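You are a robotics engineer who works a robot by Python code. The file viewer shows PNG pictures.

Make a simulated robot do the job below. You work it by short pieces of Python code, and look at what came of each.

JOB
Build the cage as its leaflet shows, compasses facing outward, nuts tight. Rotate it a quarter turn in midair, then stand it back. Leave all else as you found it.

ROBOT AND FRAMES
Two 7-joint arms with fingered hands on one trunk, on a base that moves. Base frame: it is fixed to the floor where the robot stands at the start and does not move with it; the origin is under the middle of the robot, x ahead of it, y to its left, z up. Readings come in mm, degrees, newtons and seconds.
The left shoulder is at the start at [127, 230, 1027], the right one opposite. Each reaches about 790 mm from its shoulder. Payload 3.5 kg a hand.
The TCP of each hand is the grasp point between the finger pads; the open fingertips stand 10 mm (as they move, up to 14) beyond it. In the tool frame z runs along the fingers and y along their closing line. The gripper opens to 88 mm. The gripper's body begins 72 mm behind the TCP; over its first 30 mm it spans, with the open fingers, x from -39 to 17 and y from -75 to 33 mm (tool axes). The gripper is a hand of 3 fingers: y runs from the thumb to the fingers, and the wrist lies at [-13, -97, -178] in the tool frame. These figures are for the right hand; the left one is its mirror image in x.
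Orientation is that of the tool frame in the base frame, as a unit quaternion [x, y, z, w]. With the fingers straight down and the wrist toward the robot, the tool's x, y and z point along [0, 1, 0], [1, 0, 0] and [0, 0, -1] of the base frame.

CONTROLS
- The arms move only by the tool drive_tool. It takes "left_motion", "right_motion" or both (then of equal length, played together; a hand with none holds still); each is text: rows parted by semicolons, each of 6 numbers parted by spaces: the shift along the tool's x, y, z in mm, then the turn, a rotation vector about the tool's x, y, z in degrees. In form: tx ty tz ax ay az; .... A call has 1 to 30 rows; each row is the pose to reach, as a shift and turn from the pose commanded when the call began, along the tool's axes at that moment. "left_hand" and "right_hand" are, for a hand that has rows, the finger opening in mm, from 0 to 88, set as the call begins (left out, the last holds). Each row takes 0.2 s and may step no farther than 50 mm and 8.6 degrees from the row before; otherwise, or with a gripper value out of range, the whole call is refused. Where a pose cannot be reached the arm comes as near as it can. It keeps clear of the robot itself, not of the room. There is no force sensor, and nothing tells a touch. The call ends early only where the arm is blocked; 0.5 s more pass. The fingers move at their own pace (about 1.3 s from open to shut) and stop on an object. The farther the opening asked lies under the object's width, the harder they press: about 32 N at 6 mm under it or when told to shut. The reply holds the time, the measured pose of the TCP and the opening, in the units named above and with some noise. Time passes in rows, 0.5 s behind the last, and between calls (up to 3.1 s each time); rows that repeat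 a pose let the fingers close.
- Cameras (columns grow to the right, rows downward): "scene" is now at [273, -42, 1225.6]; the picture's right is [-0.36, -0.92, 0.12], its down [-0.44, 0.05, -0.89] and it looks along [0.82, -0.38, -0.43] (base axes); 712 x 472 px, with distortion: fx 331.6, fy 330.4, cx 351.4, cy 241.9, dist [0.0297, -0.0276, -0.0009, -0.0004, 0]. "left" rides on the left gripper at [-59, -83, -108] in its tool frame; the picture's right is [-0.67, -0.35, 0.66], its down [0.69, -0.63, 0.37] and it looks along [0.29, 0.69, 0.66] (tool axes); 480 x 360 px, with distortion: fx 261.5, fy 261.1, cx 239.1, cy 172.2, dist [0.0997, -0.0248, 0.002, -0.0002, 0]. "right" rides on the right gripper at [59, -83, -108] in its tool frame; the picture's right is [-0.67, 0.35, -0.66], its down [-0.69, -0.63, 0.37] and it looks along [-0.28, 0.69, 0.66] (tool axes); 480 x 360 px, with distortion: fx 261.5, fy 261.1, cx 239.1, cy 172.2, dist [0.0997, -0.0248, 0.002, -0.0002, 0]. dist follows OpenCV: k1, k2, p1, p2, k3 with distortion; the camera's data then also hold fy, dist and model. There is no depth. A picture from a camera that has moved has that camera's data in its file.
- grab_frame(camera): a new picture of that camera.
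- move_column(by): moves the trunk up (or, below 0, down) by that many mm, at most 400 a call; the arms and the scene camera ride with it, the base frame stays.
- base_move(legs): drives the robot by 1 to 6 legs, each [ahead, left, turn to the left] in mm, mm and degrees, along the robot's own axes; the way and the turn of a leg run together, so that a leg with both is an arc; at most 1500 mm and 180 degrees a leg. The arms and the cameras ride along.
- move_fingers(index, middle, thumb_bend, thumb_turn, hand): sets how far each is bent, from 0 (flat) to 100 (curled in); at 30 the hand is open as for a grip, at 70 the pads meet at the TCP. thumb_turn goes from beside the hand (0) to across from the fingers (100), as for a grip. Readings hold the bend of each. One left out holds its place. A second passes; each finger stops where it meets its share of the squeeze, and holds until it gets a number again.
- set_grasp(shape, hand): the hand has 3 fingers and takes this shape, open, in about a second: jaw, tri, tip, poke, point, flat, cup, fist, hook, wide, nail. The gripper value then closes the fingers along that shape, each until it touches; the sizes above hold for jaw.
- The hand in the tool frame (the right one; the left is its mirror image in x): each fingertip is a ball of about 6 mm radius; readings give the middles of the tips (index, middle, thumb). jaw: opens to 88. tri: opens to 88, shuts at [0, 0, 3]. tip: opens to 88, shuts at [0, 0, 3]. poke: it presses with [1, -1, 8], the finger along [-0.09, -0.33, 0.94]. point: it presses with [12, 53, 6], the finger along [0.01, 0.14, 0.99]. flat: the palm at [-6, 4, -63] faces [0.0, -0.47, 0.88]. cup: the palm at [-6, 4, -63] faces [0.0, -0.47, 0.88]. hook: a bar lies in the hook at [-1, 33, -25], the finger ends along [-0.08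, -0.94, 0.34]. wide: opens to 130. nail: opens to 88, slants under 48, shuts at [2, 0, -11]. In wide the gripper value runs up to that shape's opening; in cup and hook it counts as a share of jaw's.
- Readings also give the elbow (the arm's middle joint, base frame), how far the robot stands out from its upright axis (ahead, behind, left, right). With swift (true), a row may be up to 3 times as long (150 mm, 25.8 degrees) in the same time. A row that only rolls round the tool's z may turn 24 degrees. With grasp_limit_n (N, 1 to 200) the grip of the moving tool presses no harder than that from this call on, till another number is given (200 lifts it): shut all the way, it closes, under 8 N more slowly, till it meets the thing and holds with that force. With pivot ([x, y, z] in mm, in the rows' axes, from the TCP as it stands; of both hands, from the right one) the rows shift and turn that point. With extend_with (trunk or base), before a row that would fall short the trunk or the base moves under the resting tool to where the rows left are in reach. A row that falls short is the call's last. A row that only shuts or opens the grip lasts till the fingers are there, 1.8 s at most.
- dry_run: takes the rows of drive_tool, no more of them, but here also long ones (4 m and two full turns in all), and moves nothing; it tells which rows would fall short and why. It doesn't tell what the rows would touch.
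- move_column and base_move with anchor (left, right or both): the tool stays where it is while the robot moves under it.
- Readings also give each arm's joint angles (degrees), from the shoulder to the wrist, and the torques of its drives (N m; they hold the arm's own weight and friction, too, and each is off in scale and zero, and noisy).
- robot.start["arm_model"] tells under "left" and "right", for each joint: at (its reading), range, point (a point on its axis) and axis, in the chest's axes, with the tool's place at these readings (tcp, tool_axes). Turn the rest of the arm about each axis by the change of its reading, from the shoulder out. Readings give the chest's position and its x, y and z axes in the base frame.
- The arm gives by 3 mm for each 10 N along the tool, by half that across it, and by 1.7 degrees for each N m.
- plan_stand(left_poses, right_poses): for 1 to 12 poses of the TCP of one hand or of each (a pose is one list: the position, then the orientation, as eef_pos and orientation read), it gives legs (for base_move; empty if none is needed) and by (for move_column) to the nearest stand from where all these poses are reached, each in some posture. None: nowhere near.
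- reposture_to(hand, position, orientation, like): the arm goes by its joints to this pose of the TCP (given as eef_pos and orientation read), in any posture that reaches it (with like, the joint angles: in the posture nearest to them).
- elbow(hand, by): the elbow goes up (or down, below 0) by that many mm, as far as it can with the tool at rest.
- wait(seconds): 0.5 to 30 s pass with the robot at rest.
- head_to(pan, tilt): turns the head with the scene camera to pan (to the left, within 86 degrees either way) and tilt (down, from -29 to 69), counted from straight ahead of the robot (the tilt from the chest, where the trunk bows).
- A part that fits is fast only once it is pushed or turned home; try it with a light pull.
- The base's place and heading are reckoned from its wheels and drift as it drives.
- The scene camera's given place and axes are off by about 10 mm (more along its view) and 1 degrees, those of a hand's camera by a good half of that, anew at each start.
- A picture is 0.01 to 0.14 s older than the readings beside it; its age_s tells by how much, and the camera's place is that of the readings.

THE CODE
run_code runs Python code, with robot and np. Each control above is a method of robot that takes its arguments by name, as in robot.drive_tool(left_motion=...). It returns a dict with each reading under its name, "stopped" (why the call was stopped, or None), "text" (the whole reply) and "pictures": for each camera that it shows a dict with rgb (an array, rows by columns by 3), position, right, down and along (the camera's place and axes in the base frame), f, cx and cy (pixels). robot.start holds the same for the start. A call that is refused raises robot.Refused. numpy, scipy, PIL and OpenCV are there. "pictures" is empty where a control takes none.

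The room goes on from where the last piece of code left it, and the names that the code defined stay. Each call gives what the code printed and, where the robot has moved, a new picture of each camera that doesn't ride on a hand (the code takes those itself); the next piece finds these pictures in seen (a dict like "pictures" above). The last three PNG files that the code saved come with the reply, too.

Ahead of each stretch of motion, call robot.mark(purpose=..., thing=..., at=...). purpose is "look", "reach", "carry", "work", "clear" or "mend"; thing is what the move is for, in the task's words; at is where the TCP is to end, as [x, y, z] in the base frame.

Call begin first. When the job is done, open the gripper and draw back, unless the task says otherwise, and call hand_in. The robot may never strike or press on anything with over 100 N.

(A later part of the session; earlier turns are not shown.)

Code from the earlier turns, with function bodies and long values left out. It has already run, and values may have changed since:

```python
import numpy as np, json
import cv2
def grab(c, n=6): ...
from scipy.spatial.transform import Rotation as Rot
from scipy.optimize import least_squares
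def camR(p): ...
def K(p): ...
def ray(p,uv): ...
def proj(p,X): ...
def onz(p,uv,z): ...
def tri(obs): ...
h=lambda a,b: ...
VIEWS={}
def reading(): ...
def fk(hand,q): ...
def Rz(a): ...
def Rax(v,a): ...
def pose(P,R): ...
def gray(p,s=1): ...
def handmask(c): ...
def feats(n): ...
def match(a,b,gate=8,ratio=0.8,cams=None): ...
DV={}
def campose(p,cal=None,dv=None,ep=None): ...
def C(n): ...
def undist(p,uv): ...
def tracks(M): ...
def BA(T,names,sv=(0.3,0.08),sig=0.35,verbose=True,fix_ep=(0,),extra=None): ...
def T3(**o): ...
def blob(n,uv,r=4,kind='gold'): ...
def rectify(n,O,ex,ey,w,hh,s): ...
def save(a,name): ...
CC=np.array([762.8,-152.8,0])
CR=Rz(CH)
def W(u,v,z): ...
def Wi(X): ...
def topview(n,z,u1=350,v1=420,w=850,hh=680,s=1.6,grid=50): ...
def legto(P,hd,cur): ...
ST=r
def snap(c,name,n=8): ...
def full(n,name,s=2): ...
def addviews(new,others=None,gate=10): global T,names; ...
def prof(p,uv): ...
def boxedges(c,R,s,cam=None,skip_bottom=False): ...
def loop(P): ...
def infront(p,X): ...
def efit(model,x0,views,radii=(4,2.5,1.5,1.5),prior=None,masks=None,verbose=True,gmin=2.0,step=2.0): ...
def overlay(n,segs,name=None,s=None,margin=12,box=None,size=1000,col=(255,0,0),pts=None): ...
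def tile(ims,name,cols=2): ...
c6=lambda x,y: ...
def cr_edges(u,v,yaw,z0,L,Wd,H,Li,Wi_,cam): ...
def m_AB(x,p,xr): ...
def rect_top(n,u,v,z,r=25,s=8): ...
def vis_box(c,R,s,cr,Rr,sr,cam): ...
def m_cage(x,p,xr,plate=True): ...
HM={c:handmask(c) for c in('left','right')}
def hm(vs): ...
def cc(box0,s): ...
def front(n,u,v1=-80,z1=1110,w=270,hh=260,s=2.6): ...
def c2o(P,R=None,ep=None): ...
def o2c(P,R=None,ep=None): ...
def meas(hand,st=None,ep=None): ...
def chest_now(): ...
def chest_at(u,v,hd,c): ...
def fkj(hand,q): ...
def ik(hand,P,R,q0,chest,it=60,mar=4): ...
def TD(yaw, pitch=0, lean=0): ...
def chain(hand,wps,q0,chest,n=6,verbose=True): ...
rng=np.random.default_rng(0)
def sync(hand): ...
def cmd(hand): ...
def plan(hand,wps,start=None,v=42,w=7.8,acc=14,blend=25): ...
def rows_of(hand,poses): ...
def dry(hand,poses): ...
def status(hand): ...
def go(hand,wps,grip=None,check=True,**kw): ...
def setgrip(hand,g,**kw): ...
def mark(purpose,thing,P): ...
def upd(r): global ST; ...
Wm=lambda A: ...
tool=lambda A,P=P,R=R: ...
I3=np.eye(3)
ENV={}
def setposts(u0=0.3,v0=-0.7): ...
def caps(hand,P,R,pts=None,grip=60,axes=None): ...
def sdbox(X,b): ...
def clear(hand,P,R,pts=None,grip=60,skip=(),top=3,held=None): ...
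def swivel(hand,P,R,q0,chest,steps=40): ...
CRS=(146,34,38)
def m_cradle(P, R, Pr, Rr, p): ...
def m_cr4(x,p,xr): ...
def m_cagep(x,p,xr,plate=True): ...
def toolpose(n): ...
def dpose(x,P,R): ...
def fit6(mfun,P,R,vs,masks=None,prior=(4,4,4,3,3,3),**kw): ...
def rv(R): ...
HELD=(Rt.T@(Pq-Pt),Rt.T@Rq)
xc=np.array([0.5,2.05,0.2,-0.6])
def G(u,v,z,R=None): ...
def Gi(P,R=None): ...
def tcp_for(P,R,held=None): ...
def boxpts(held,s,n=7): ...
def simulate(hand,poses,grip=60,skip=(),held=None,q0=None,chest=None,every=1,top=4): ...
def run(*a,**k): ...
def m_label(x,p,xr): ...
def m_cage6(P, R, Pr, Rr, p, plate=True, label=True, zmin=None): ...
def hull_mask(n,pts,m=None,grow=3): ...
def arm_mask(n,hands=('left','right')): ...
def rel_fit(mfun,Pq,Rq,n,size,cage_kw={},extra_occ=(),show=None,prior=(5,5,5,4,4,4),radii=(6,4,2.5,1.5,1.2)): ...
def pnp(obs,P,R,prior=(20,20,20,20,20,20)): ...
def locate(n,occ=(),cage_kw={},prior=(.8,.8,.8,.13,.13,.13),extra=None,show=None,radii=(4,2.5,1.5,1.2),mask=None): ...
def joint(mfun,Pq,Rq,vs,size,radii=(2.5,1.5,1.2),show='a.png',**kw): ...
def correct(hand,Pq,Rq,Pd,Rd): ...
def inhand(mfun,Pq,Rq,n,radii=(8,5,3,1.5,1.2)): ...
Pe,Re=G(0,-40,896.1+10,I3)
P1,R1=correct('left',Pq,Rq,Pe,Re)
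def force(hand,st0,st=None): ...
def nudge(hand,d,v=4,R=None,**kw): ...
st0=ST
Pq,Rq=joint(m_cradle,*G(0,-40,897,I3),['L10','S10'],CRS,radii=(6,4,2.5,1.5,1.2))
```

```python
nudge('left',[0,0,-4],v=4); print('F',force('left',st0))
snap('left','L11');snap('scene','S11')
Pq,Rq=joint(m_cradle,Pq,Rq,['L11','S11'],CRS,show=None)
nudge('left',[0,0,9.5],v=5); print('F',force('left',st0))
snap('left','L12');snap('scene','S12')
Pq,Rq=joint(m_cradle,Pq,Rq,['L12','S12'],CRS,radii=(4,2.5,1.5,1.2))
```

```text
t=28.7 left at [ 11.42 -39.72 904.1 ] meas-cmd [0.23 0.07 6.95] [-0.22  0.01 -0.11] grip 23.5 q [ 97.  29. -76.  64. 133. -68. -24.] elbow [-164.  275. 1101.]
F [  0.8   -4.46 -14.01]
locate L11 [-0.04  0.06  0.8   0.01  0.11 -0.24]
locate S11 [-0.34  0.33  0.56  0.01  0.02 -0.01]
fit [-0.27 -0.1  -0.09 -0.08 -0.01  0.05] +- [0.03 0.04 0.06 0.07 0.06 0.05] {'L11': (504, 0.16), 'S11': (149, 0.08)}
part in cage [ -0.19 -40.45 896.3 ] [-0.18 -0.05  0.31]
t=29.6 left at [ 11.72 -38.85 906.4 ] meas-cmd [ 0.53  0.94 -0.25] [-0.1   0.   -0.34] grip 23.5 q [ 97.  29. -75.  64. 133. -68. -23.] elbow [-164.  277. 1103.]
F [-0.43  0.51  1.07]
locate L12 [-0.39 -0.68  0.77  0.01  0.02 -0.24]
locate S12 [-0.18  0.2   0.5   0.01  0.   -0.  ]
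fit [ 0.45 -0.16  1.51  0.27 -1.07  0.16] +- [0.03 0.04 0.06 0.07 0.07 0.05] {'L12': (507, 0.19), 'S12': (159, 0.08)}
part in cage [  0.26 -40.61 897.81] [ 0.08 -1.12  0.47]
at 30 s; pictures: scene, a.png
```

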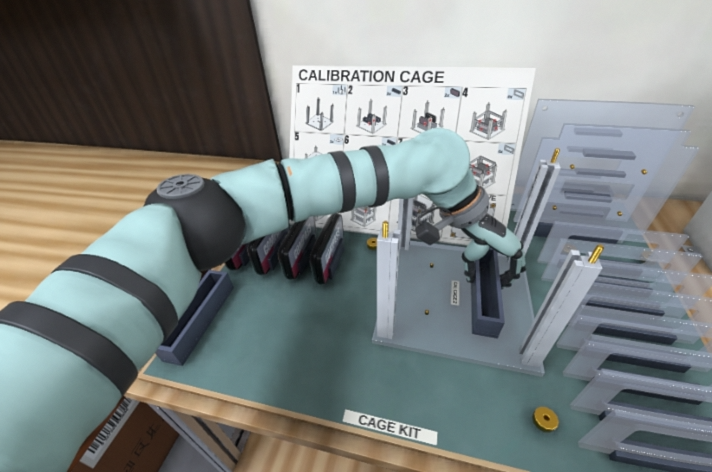

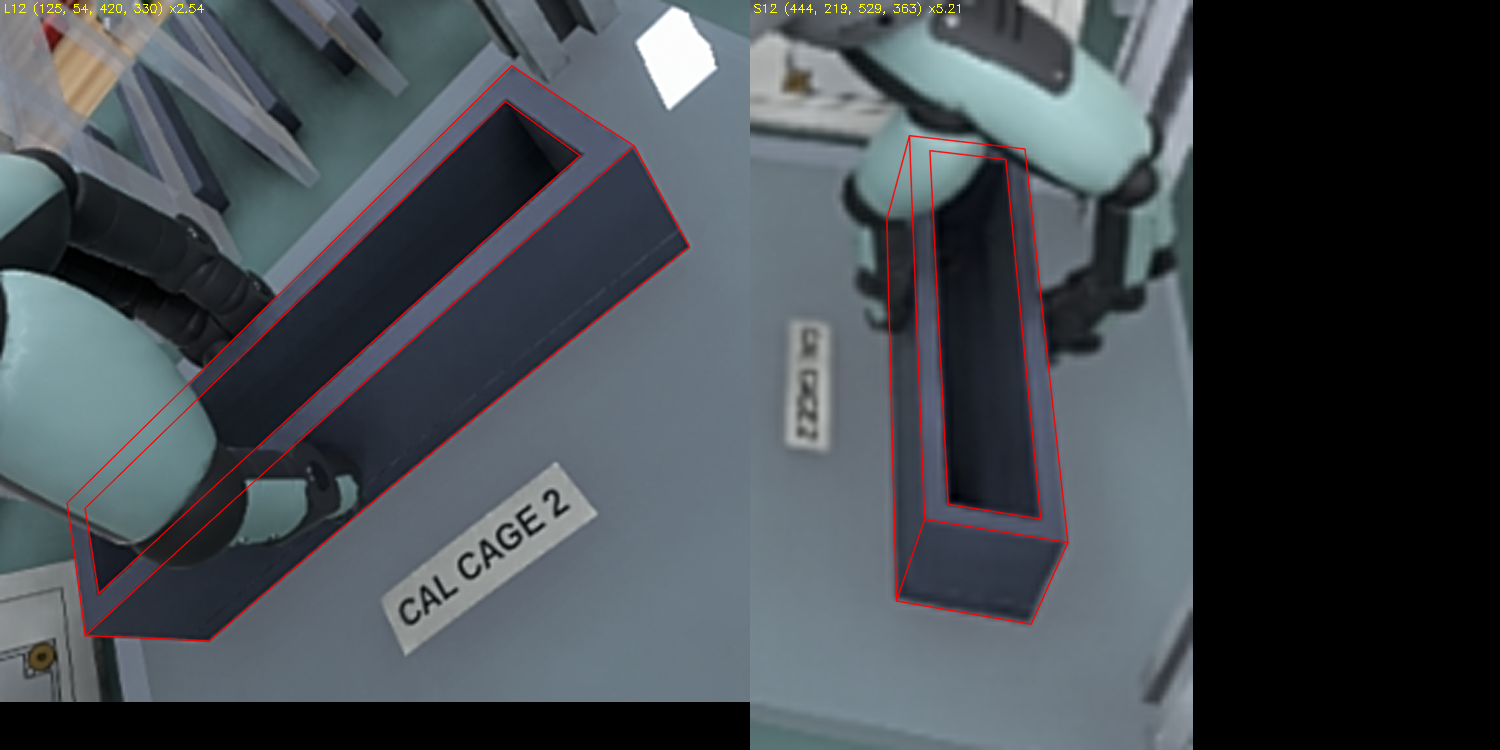

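```python
vs=['S1','S2','S3','S4','L2']
xA=efit(m_cr4,[-129,380,1,885.5],vs,masks={n:arm_mask(n) if 'st' in VIEWS[n] else (HM['left'] if n[0]=='L' else np.full((472,712),255,np.uint8)) for n in vs})
a,_=T3(S2=h(265,660),S1=h(258,858)); b,_=T3(S2=h(288,162),S1=h(555,270),S3=h(393,362),S4=h(558,323)); print(Wi(a),Wi(b))
def m_line(x,p,xr): return [(W(-300,x[0],x[2]),W(280,x[1],x[2]))]
xD=efit(m_line,[Wi(a)[1],Wi(b)[1],(a[2]+b[2])/2],['S1','S2','S3','L2','L0'],masks=hm(['L2','L0']))
tile([overlay(n,m_line(xD,0,0)+[(W(-300,xD[0],xD[2]-40),W(280,xD[1],xD[2]-40))],size=600,margin=30) for n in('S2','S3')],'a.png')
```

```text
fit [-130.03  380.42    1.11  886.1 ] +- [0.1  0.09 0.05 0.14] {'S1': (332, 0.12), 'S2': (215, 0.13), 'S3': (235, 0.12), 'S4': (269, 0.12), 'L2': (181, 0.12)}
[-349.32  453.58  882.18] [356.06 460.28 879.31]
fit [458.03 459.98 876.6 ] +- [0.26 0.26 0.35] {'S1': (159, 0.0), 'S2': (120, 0.12), 'S3': (125, 0.01), 'L2': (59, 0.0), 'L0': (18, 0.0)}
at 30 s; pictures: a.png
```

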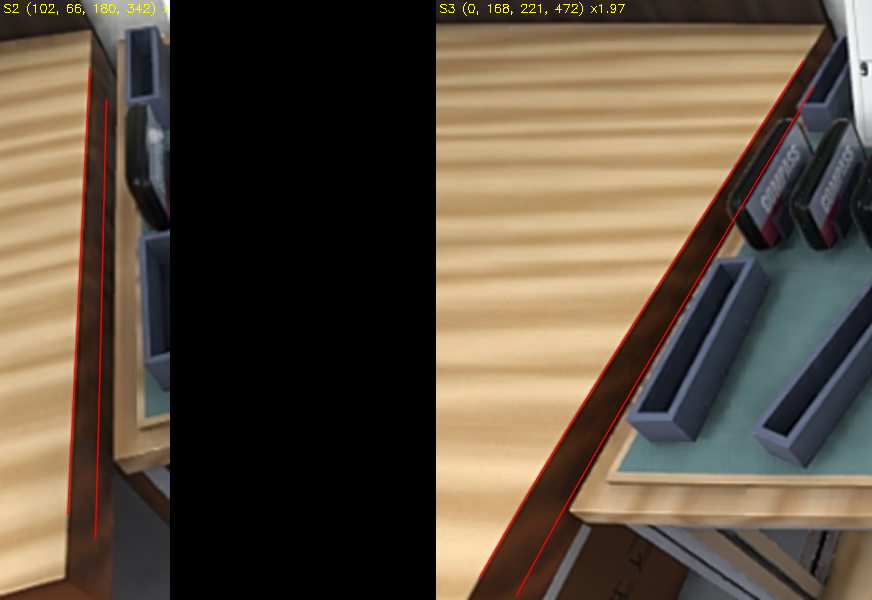

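```python
ENV['desk']=(np.array([0,937,860]),I3,np.array([700,1000,42])); ENV['deskback']=(np.array([387,937,1200]),I3,np.array([60,1000,700]))
ENV['crA']=(np.array([-130,380.4,886.4]),Rz(1.1),np.array(CRS)); ENV['crC']=(np.array([222,391,886.4]),I3,np.array(CRS))
for i,v in enumerate((219,274,329,384)): ENV[f'comp{i+1}']=(np.array([45,v,908]),I3,np.array([133,21,81]))
nudge('left',[0,0,-4],v=5)
mark('clear','holder 1',cmd('left')[0]+[0,0,60])
setgrip('left',54)
ENV['cr1']=(G(0,-40,896.1),Rz(xc[2]),np.array(CRS))
gA=np.array([xA[0],xA[1],0])+Rz(xA[2])@[12,0,0]; RA=TD(-90+xA[2]); P0,R0=cmd('left')
wps=[(P0+[0,0,70],R0),([11,150,1000],TD(-90)),([-90,340,1000],RA),(gA+[0,0,960],RA),(gA+[0,0,894],RA,20)]
p=plan('left',wps,blend=40); simulate('left',p,54,skip=('table','base'),top=8); assert dry('left',p)
mark('reach','holder 2',gA+[0,0,894]); run(left=p)
setgrip('left',0,grasp_limit_n=15); print(ST['left_fingertips'],ST['left_bend'])
snap('left','L13');snap('scene','S13')
Pq,Rq,HELD=inhand(m_cradle,np.array([xA[0],xA[1],886]),Rz(xA[2]),'L13'); print(Pq,rv(Rq),HELD[0])
overlay('L13',m_cradle(Pq,Rq,Pq,Rq,C('L13')),'a.png',size=700)
locate('S13'); a,b=fit6(m_cradle,*G(0,-40,896.1,I3),['S13'],{'S13':arm_mask('S13')}); print('holder 1',Gi(a),rv(Gi(a,b)[1]))
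```

```text
t=29.9 left at [ 10.76 -40.15 903.4 ] meas-cmd [-0.43 -0.36  0.75] [-0.22  0.01 -0.34] grip 23.5 q [ 97.  29. -75.  64. 133. -68. -24.] elbow [-163.  280. 1100.]
t=31.5 left at [ 11.07 -40.08 903.1 ] meas-cmd [-0.12 -0.29  0.45] [-0.32  0.24  0.01] grip 53.3 q [ 97.  29. -75.  64. 133. -68. -24.] elbow [-164.  276. 1099.]
sim 19 rows, ik err 0.0 q [ 59.  95. -58.  99. 157. -78. -60.] elbow [-379.  545. 1138.] [(7, 'thumb1', 'cr1', 0), (9, 'thumb1', 'crA', 17), (18, 'thumb1', 'desk', 18), (19, 'cam', 'postFL', 0), (27, 'wrist', 'postBL', 0), (30, 'cam', 'studFL', 3), (34, 'fore', 'studFL', 0), (36, 'wrist', 'studBL', 0)]
dry left 19 every row is in reach
t=36.4 left at [-117.7   380.84  893.4 ] meas-cmd [ 0.33  0.18 -0.6 ] [ 0.13  0.22 -0.32] grip 53.3 q [ 67.  96. -68. 100. 158. -76. -62.] elbow [-377.  544. 1151.]
t=38.1 left at [-117.68  381.04  893.1 ] meas-cmd [ 0.35  0.38 -0.9 ] [-0.1   0.23 -0.2 ] grip 28.3 q [ 67.  96. -68. 100. 158. -76. -62.] elbow [-377.  544. 1151.]
[[-5.2, 19.0, 2.4], [8.9, 20.0, 3.1], [0.6, -22.3, 2.7]] [58.0, 58.0, 56.0, 100.0]
[-131.19  381.9   885.67] [-0.26 -0.21  1.47] [-11.56  -1.11   7.63]
locate S13 [-0.49  0.34  0.44  0.01  0.03 -0.03]
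fit [ 2.44 -1.15 -1.84  0.05 -0.62  0.33] +- [0.96 0.25 1.06 0.22 0.26 0.1 ] {'S13': (285, 0.12)}
holder 1 [  2.44 -41.16 894.26] [ 0.05 -0.62  0.33]
at 38 s; pictures: scene, a.png
```

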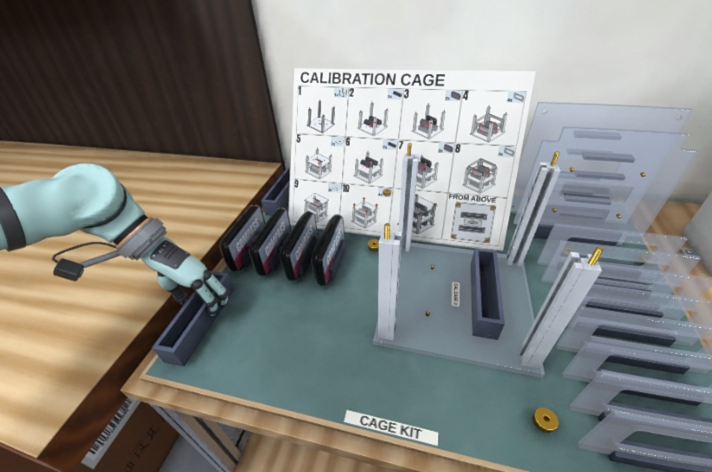

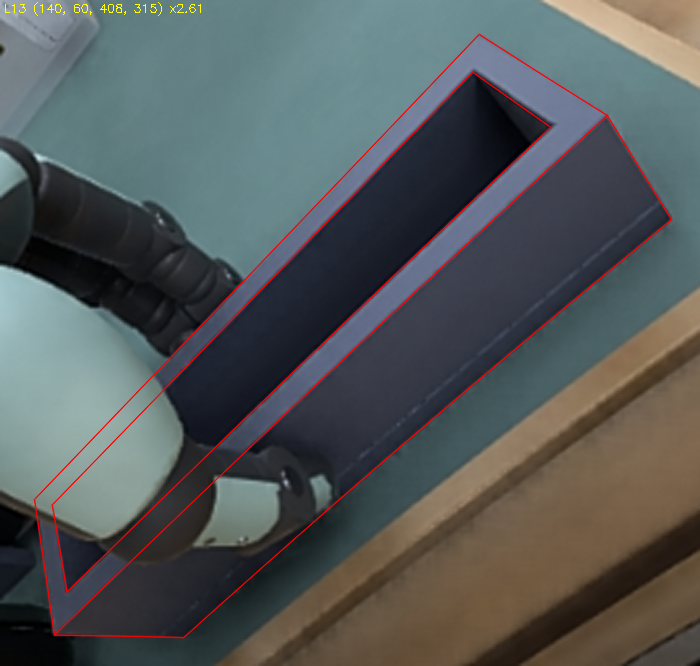

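```python
ENV.pop('crA')
Pe,Re=G(0,40,896.1+12,I3); Ph,Rh=tcp_for(Pe,Re); P0,R0=cmd('left')
wps=[(P0+[0,0,105],R0),([-50,290,1005],Rh),([Ph[0],200,1005],Rh),([Ph[0],Ph[1]+10,985],Rh,30),(Ph+[0,0,35],Rh),(Ph,Rh,15)]
p=plan('left',wps,blend=40); simulate('left',p,30,skip=('table','base'),held=boxpts(HELD,CRS),top=6); assert dry('left',p)
mark('carry','holder 2',Ph); run(left=p); print(ST['left_fingertips'],ST['left_bend'])
snap('left','L14');snap('scene','S14')
Pt,Rt=toolpose('L14'); Pq,Rq,H2=inhand(m_cradle,Pt+Rt@HELD[0],Rt@HELD[1],'L14'); print(H2[0],rv(H2[1]@HELD[1].T))
OCC=[ENV['cr1']]
Pq,Rq=joint(m_cradle,Pq,Rq,['L14','S14'],CRS,occ=OCC)
```

```text
sim 19 rows, ik err 0.0 q [ 83.  36. -55.  72. 125. -84. -19.] elbow [-179.  335. 1057.] [(10, 'held', 'postBL', 12), (10, 'held', 'postFL', 12), (25, 'cam', 'postFL', 15), (27, 'held', 'comp3', 4), (27, 'neck', 'postBL', 16), (28, 'held', 'comp1', 9)]
dry left 19 every row is in reach
t=42.8 left at [ 11.27  40.46 915.1 ] meas-cmd [-0.71 -0.38  0.07] [ 0.32  0.21 -0.2 ] grip 27.5 q [ 88.  39. -62.  74. 129. -79. -20.] elbow [-175.  341. 1076.]
[[-5.9, 18.8, 3.3], [8.9, 20.0, 3.1], [0.6, -22.3, 2.7]] [58.0, 57.0, 56.0, 100.0]
[-12.04   0.82  12.63] [ 9.89  5.53 -1.05]
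code16:34: RuntimeWarning: invalid value encountered in cast
  ok&=masks[n][np.clip(uv[:,1].astype(int),0,H-1),np.clip(uv[:,0].astype(int),0,Wd-1)]>0
locate L14 [ 0.66 -1.14  0.19 -0.01 -0.1  -0.24]
locate S14 [-0.53  0.75  0.56  0.05  0.05 -0.02]
fit [-0.24 -0.47  0.59 -0.4   1.47 -0.72] +- [0.09 0.08 0.13 0.09 0.15 0.11] {'L14': (299, 0.12), 'S14': (127, 0.28)}
part in cage [ -1.02  36.53 904.19] [ 9.47 -4.07 -0.07]
at 43 s; pictures: scene, a.png
```

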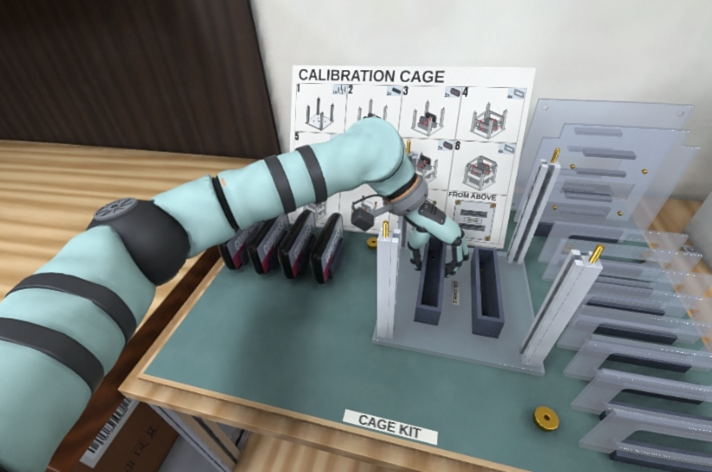

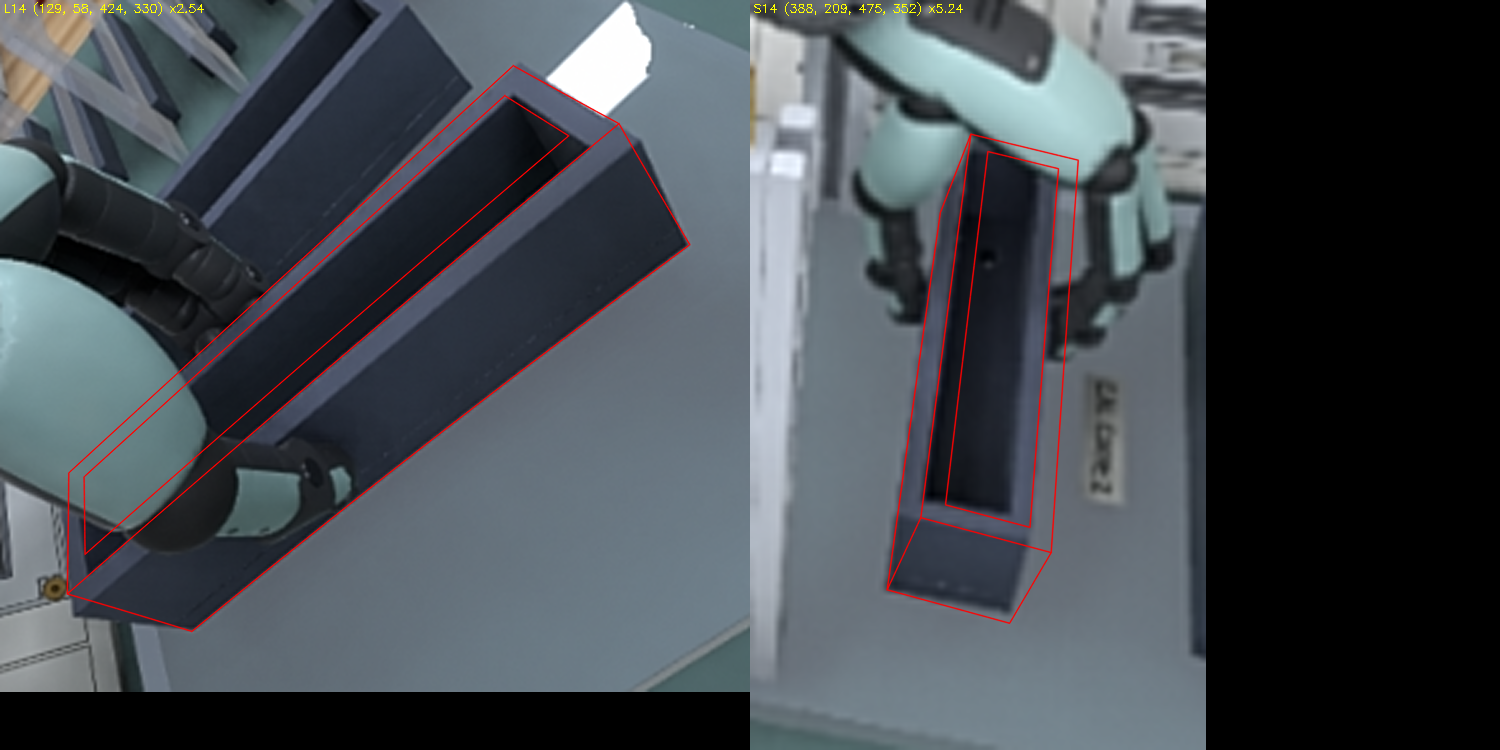

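```python
GR={}
def gradim(n,sig):
    p=VIEWS[n]; key=(id(p),sig)
    if key not in GR:
        a=cv2.GaussianBlur(np.sqrt(np.clip(p['rgb'],1,255)).astype(np.float32),(0,0),sig)
        GR[key]=(cv2.Sobel(a,cv2.CV_32F,1,0)/8,cv2.Sobel(a,cv2.CV_32F,0,1)/8,p)
        while len(GR)>40: GR.pop(next(iter(GR)))
    return GR[key][:2]
def search(mfun,P,R,vs,pivot,st=(1.5,1.5,1.5),sr=(1.5,4,3),N=500,masks=None):
    data=[]
    for n in vs:
        p=C(n); m=arm_mask(n) if masks is None else masks[n]; X=[];D=[]
        for A,B in mfun(P,R,P,R,p):
            k=max(int(np.linalg.norm(B-A)/3),3); t=(np.arange(k)+.5)/k; X.append(A+t[:,None]*(B-A)); D.append(np.tile((B-A)/np.linalg.norm(B-A),(k,1)))
        X=(np.concatenate(X)-CC)@CR; D=np.concatenate(D)@CR; Xw=X@CR.T+CC; uv=proj(p,Xw); H,Wd=m.shape
        ok=infront(p,Xw)&(uv[:,0]>2)&(uv[:,0]<Wd-3)&(uv[:,1]>2)&(uv[:,1]<H-3); ok[ok]=m[uv[ok,1].astype(int),uv[ok,0].astype(int)]>0
        data.append((n,p,X[ok],D[ok]))
    def sc(x,sig):
        dR=Rot.from_rotvec(np.radians(x[3:])).as_matrix(); s=0
        for n,p,X,D in data:
            if not len(X): continue
            Y=((X-pivot)@dR.T+pivot+x[:3])@CR.T+CC; uv=proj(p,Y); d=proj(p,Y+.1*D@dR.T@CR.T)-uv; d/=np.linalg.norm(d,axis=1)[:,None]+1e-9
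            gx,gy=gradim(n,sig); mp=uv.astype(np.float32)[None]
            g=np.linalg.norm(-cv2.remap(gx,mp,None,cv2.INTER_LINEAR)[0]*d[:,1:]+cv2.remap(gy,mp,None,cv2.INTER_LINEAR)[0]*d[:,:1],axis=1)*sig
            s+=np.tanh(g/0.35).mean()
        return s/len(data)
    sg=np.r_[st,sr].astype(float); pop=rng.normal(size=(N,6))*sg; pop[0]=0
    for sig,k in((2.5,.4),(1.5,.2),(1.0,.1),(0.7,.05),(0.7,0)):
        v=np.array([sc(x,sig) for x in pop])-0.004*((pop/sg)**2).sum(1); top=pop[np.argsort(-v)[:12]]
        if k: pop=np.r_[top,np.repeat(top,25,0)+rng.normal(size=(300,6))*sg*k]
    x=top[0]; dR=Rot.from_rotvec(np.radians(x[3:])).as_matrix(); print('search',x,round(v.max(),3))
    return dR@(P-pivot)+pivot+x[:3],dR@R
def measure(mfun,size,hand,tag,occ=(),cage_kw={},sr=(1.5,4,3),st=(1.5,1.5,1.5),resnap=True,other=(),show='a.png',dosearch=True):
    global HELD
    n=hand[0].upper()+tag; s='S'+tag
    if resnap:
        snap(hand,n); snap('scene',s)
        for o in other: snap(o,o[0].upper()+tag)
    vs=[n,s]+[o[0].upper()+tag for o in other]
    for v in vs: DV[v]=np.zeros(6)
    Pt,Rt=toolpose(n); Pq,Rq=Pt+Rt@HELD[0],Rt@HELD[1]
    if dosearch: Pq,Rq=search(mfun,Pq,Rq,vs,Pt,st=st,sr=sr)
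    Pq,Rq=joint(mfun,Pq,Rq,vs,size,occ=occ,cage_kw=cage_kw,show=show,radii=(2,1.5,1.2))
    Pt,Rt=toolpose(n); H=(Rt.T@(Pq-Pt),Rt.T@Rq); print('in hand',H[0],'turned',rv(H[1]@HELD[1].T)); HELD=H
    return Pq,Rq
Pq,Rq=measure(m_cradle,CRS,'left','14',OCC,resnap=False)
```

```text
search [-0.64 -0.07 -1.52 -0.24 -4.81 -0.33] 0.947
locate L14 [ 0.67 -1.13  0.19 -0.01 -0.1  -0.24]
locate S14 [-0.53  0.75  0.56  0.05  0.05 -0.02]
fit [-0.71 -0.19 -0.18  0.8   0.78 -0.01] +- [0.04 0.05 0.08 0.09 0.1  0.08] {'L14': (506, 0.18), 'S14': (156, 0.46)}
part in cage [ -0.89  38.67 905.96] [ 0.6  -3.85 -0.55]
in hand [-11.15  -1.58  10.25] turned [0.72 4.12 0.55]
at 43 s; pictures: a.png
```

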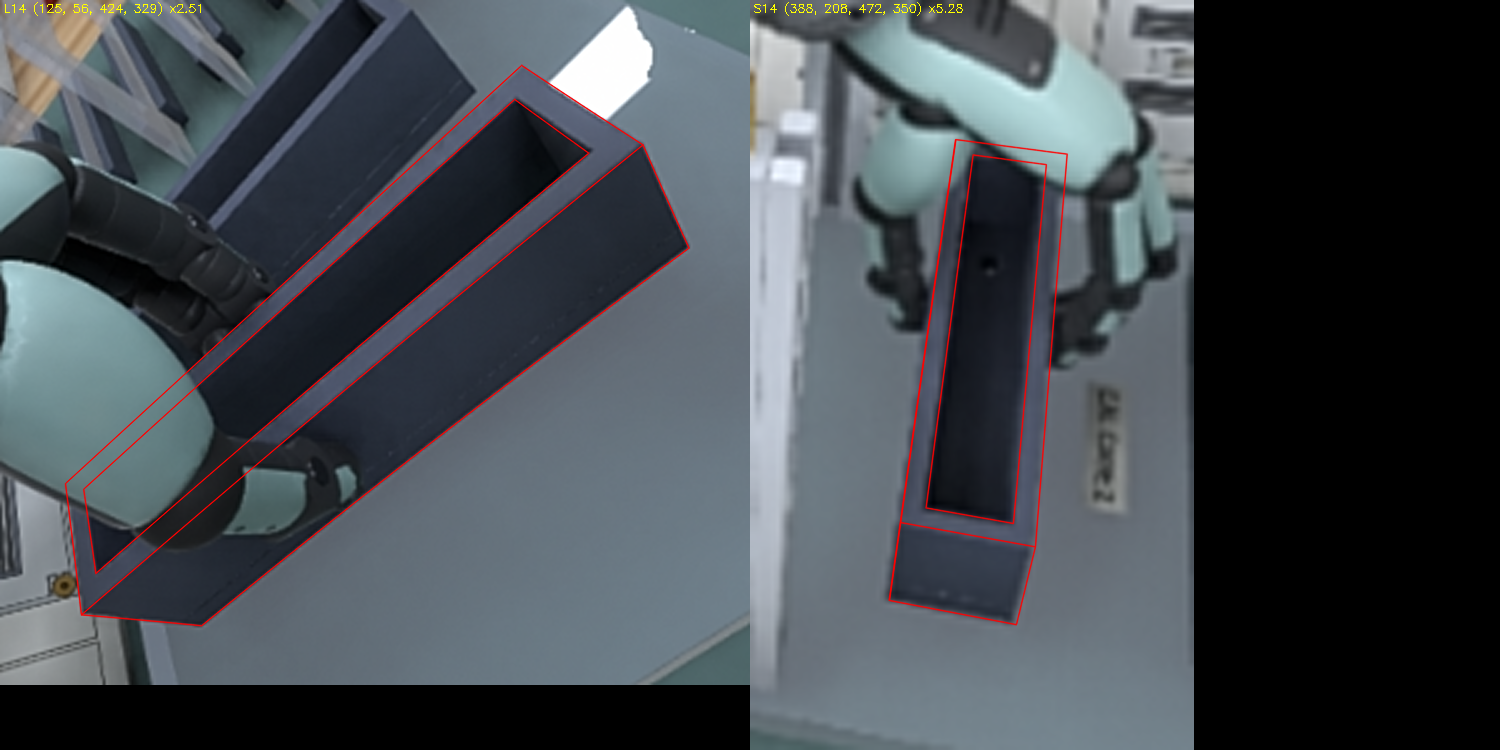

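```python
def joint(mfun,Pq,Rq,vs,size,radii=(2,1.5,1.2),show='a.png',occ=(),cage_kw={},extra=None,prior=(4,4,4,3,3,3)):
    masks={}; base={}; S={}
    for n in vs:
        oc=[(Pq,Rq,size)]+list(occ) if size is not None else list(occ)
        import io,contextlib
        with contextlib.redirect_stdout(io.StringIO()): locate(n,oc,cage_kw,extra=extra)
        masks[n]=arm_mask(n); m=masks[n]
        for o in oc: m=hull_mask(n,Wm(boxpts((o[0],o[1]),o[2])),m)
        VIEWS[n+'#']=dict(VIEWS[n],alias=True); masks[n+'#']=m
    dv0={n:DV[n].copy() for n in vs}
    for n in vs:
        p=C(n); base[n]=(p['position'],camR(p)); S[n]=np.array(m_cage6(*G(0,0,877.1,I3),*G(0,0,877.1,I3),p,**cage_kw)+(extra(p) if extra else []))
    def model(x,p,xr):
        n=p['name']; k=6+6*vs.index(n); d=x[k:k+6]-dv0[n]; Pc,Rc=base[n]
        s=S[n] if p.get('alias') else np.array(mfun(*dpose(x,Pq,Rq),*dpose(xr,Pq,Rq),p))
        R1=Rc@Rot.from_rotvec(np.radians(d[3:])).as_matrix(); return ((s-(Pc+Rc@d[:3]))@R1)@Rc.T+Pc
    x0=np.r_[np.zeros(6),np.concatenate([dv0[n] for n in vs])]
    pr=np.r_[prior,np.tile(np.array([.8,.8,.8,.13,.13,.13])/3,len(vs))]
    x=efit(model,x0,vs+[n+'#' for n in vs],radii=radii,prior=pr,masks=masks,verbose=False,center=np.zeros(len(x0)))
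    for i,n in enumerate(vs): DV[n]=x[6+6*i:12+6*i]; VIEWS.pop(n+'#')
    Pq,Rq=dpose(x,Pq,Rq); Pr,Rr=Gi(Pq,Rq); print('part in cage',Pr,rv(Rr),'| res',LASTRES,'| dv',[np.round(DV[n],1).tolist() for n in vs])
    if show: tile([overlay(n,mfun(Pq,Rq,Pq,Rq,C(n)),size=750 if len(vs)<3 else 520,margin=25) for n in vs],show,len(vs))
    return Pq,Rq
def efit(model,x0,views,radii=(4,2.5,1.5,1.5),prior=None,masks=None,verbose=True,gmin=2.0,step=2.0,center=None):
    global LASTRES
    x=np.array(x0,float); cams={n:C(n) for n in views}; ctr=np.array(x0 if center is None else center,float)
    for rad in radii:
        obs=[]; x_ref=x.copy()
        for n,p in cams.items():
            segs=model(x,p,x_ref); H,Wd=p['rgb'].shape[:2]; ii=[];tt=[];qq=[];nn=[];ww=[]
            for i,(A,B) in enumerate(segs):
                if not infront(p,[A,B,(A+B)/2]).any(): continue
                L=np.linalg.norm(B-A)*p['f']/np.linalg.norm((A+B)/2-p['position']); m=max(int(L/step),2)
                t=(np.arange(m)+.5)/m*.9+.05; X=A+t[:,None]*(B-A); ok=infront(p,X); t,X=t[ok],X[ok]
                if not len(t): continue
                uv=proj(p,X); d=proj(p,X+(B-A)*1e-3)-uv
                d/=np.linalg.norm(d,axis=1)[:,None]+1e-12; nr=np.c_[-d[:,1],d[:,0]]
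                ok=(uv[:,0]>3)&(uv[:,0]<Wd-4)&(uv[:,1]>3)&(uv[:,1]<H-4)
                if masks and n in masks: ok&=masks[n][np.clip(uv[:,1].astype(int),0,H-1),np.clip(uv[:,0].astype(int),0,Wd-1)]>0
                if not ok.any(): continue
                t,uv,nr,d=t[ok],uv[ok],nr[ok],d[ok]
                s=np.arange(-rad-.25,rad+.26,.125)
                P=sum(prof(p,uv[:,None]+s[None,:,None]*nr[:,None]+o*d[:,None]) for o in(-1,0,1))/3
                g=np.linalg.norm(P[:,2:]-P[:,:-2],axis=2)/.25; s=s[1:-1]
                pk=(g[:,1:-1]>=g[:,2:])&(g[:,1:-1]>=g[:,:-2]); sc=np.where(pk,np.sqrt(g[:,1:-1])*np.exp(-.5*(s[1:-1]/rad)**2*1.5),0)
                k=sc.argmax(1); gm=g[np.arange(len(k)),k+1]; ok=(sc.max(1)>0)&(gm>gmin)
                q=uv+s[k+1][:,None]*nr
                ii+=[i]*ok.sum();tt+=list(t[ok]);qq+=list(q[ok]);nn+=list(nr[ok]);ww+=list(np.minimum(gm[ok]/10,1))
            if ii: obs.append((n,np.array(ii),np.array(tt),np.array(qq),np.array(nn),np.array(ww)))
        def res(x,split=False):
            out=[]
            for n,ii,tt,qq,nn,ww in obs:
                S=np.array(model(x,cams[n],x_ref)); X=S[ii,0]+tt[:,None]*(S[ii,1]-S[ii,0])
                out.append(((proj(cams[n],X)-qq)*nn).sum(1)*ww)
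            if split: return out
            if prior is not None: out.append(np.repeat((x-ctr)/np.array(prior,float)*0.5/10,100))   # stays quadratic under the robust loss
            return np.concatenate(out)
        s=least_squares(res,x,loss='soft_l1' if rad>2 else 'cauchy',f_scale=0.4,max_nfev=25); x=s.x
    LASTRES={o[0]:(len(e),round(float(np.median(np.abs(e))),2)) for o,e in zip(obs,res(x,True))}
    if verbose: print('fit',x,'+-',np.sqrt(np.diag(np.linalg.pinv(s.jac.T@s.jac)))*0.5,LASTRES)
    return x
Pq,Rq=joint(m_cradle,Pq,Rq,['L14','S14'],CRS,occ=OCC)
```

```text
part in cage [ -0.48  39.22 905.73] [ 0.89 -4.04 -0.59] | res {'L14': (513, 0.18), 'S14': (188, 0.18), 'L14#': (624, 0.18), 'S14#': (1186, 0.18)} | dv [[0.0, -0.0, -0.2, 0.1, 0.1, -0.1], [-0.3, 0.3, 0.5, 0.0, 0.0, -0.0]]
at 43 s; pictures: a.png
```

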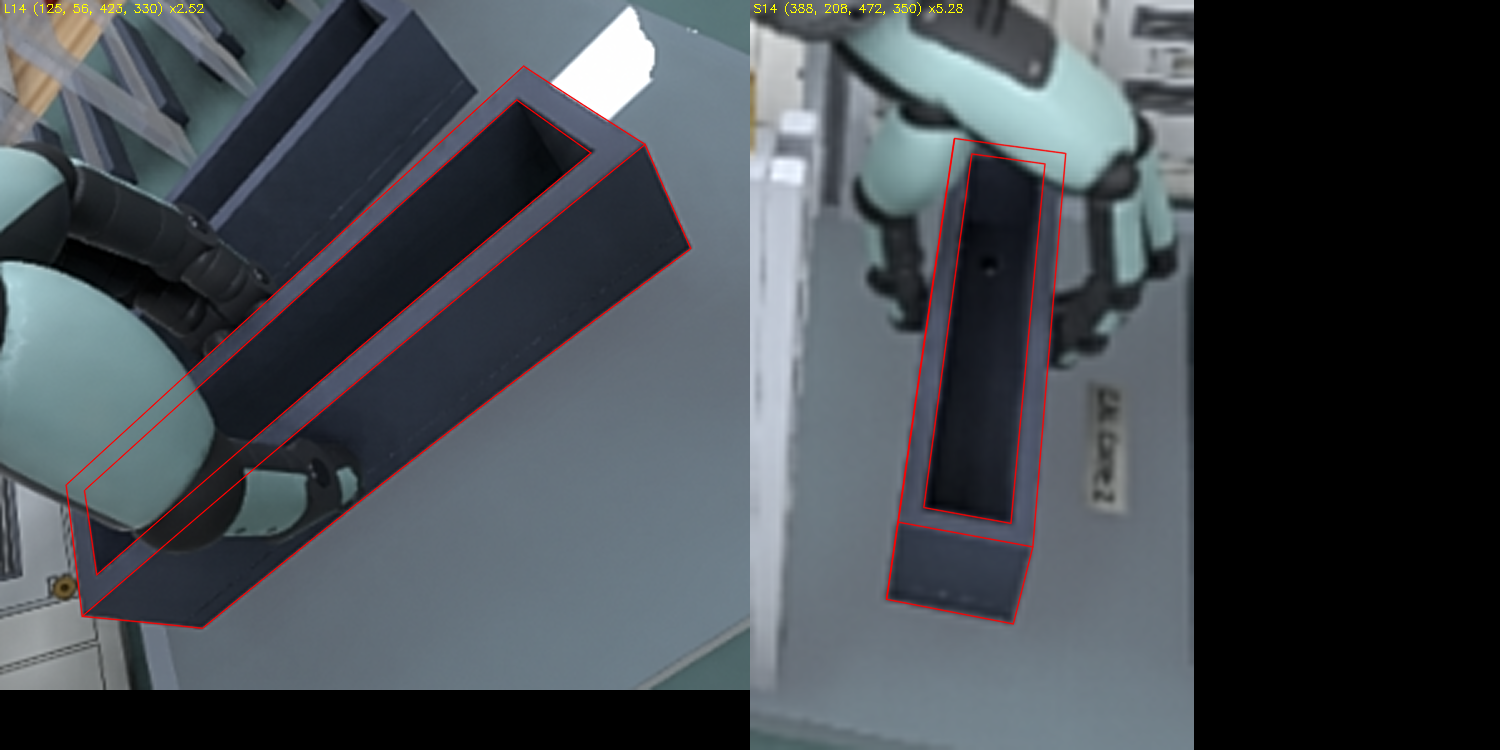

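```python
st0=ST
P1,R1=correct('left',Pq,Rq,*G(0,40,896.1+8.5,I3))
mark('work','holder 2',P1-[0,0,12])
go('left',[(P1,R1,6,0),(P1-[0,0,12],R1,4)],w=2,v=10); print('F',force('left',st0))
Pq,Rq=measure(m_cradle,CRS,'left','15',OCC)
```

```text
dry left 7 every row is in reach
t=44.7 left at [ 13.48  41.3  904.7 ] meas-cmd [ 0.36 -0.59  3.67] [ 0.07 -0.18 -0.09] grip 27.5 q [ 86.  37. -62.  69. 132. -81. -22.] elbow [-177.  334. 1070.]
F [ 1.54 -0.76 -6.08]
search [-0.61  0.15  0.96  0.38 -0.45  0.53] 0.945
part in cage [  1.08  39.85 896.78] [-0.25  0.04  0.38] | res {'L15': (513, 0.18), 'S15': (154, 0.19), 'L15#': (628, 0.17), 'S15#': (1179, 0.17)} | dv [[-0.6, 0.7, 0.0, -0.0, 0.1, -0.1], [-0.3, 0.2, 0.6, -0.0, 0.0, -0.0]]
in hand [-11.58  -1.36   9.84] turned [ 0.05 -0.08 -0.34]
at 45 s; pictures: scene, a.png
```

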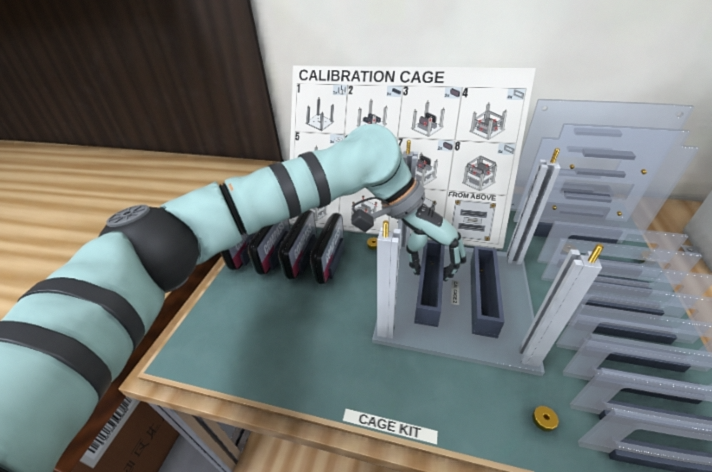

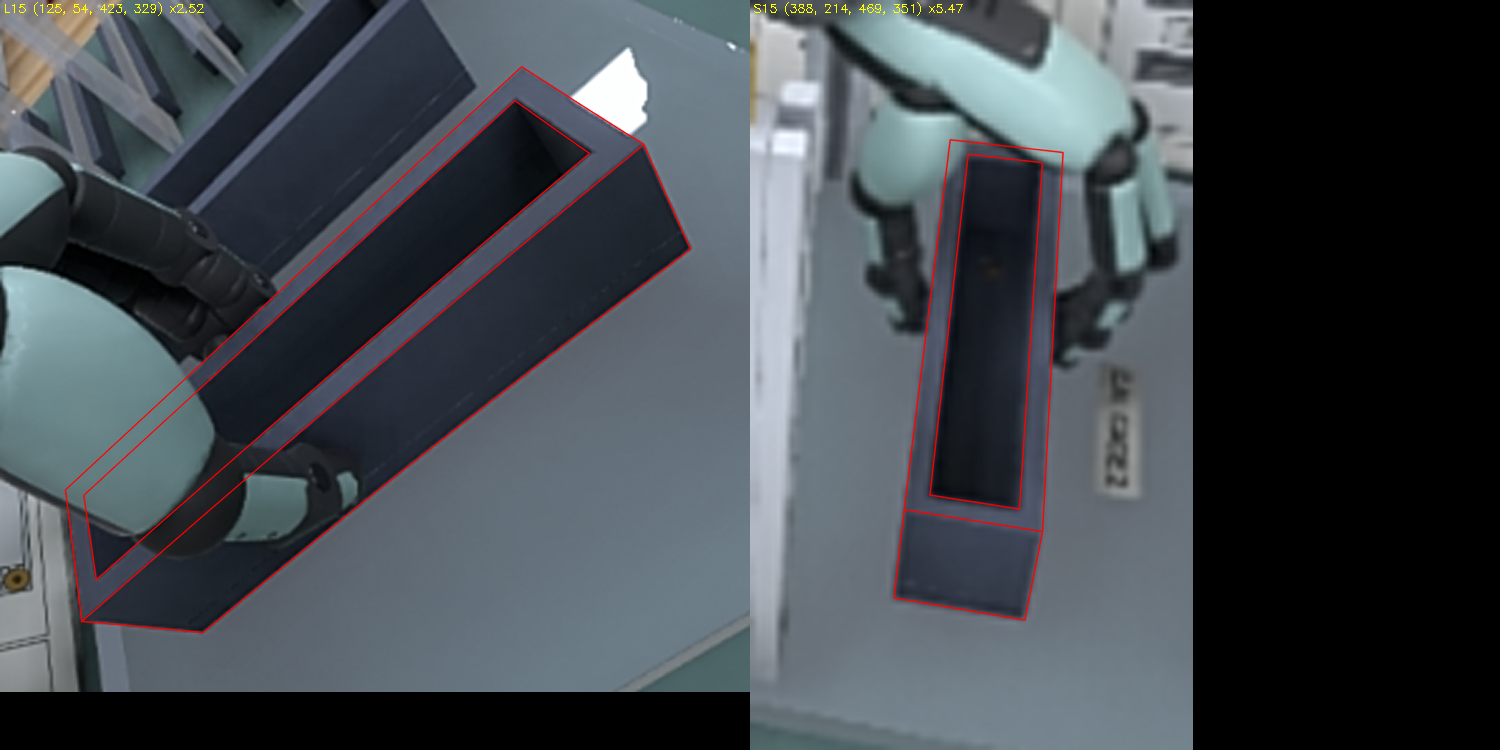

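```python
def side(n,v,u0=-45,z1=970,w=180,hh=115,s=3.8):
    a=np.clip(rectify(n,W(u0,v,z1),CR[:,0],[0,0,-1],w,hh,s)*1.6,0,255).astype(np.uint8).copy()
    for u in range(int(np.ceil(u0/20)*20),int(u0+w),20):
        cv2.putText(a,str(u),(int((u-u0)*s)-8,10),0,0.35,(255,255,0),1)
        for z in range(int(np.ceil((z1-hh)/20)*20),int(z1)+1,20): cv2.circle(a,(int((u-u0)*s),int((z1-z)*s)),1,(255,0,0),-1)
    for z in range(int(np.ceil((z1-hh)/20)*20),int(z1)+1,20): cv2.putText(a,str(z),(0,int((z1-z)*s)+3),0,0.35,(255,255,0),1)
    cv2.putText(a,f'{n} v={v}',(40,25),0,0.5,(255,255,0),1); return a
tile([side(n,208.5) for n in('R2','L3','S13','S3')],'a.png')
tile([overlay('L4',[],box=(110,290,240,360),s=5),overlay('L5',[],box=(0,290,160,360),s=4.5),overlay('L3',[],box=(200,220,330,345),s=5),overlay('R2',[],box=(20,0,125,60),s=6.5)],'b.png')
```

```text
at 45 s; pictures: a.png, b.png
```

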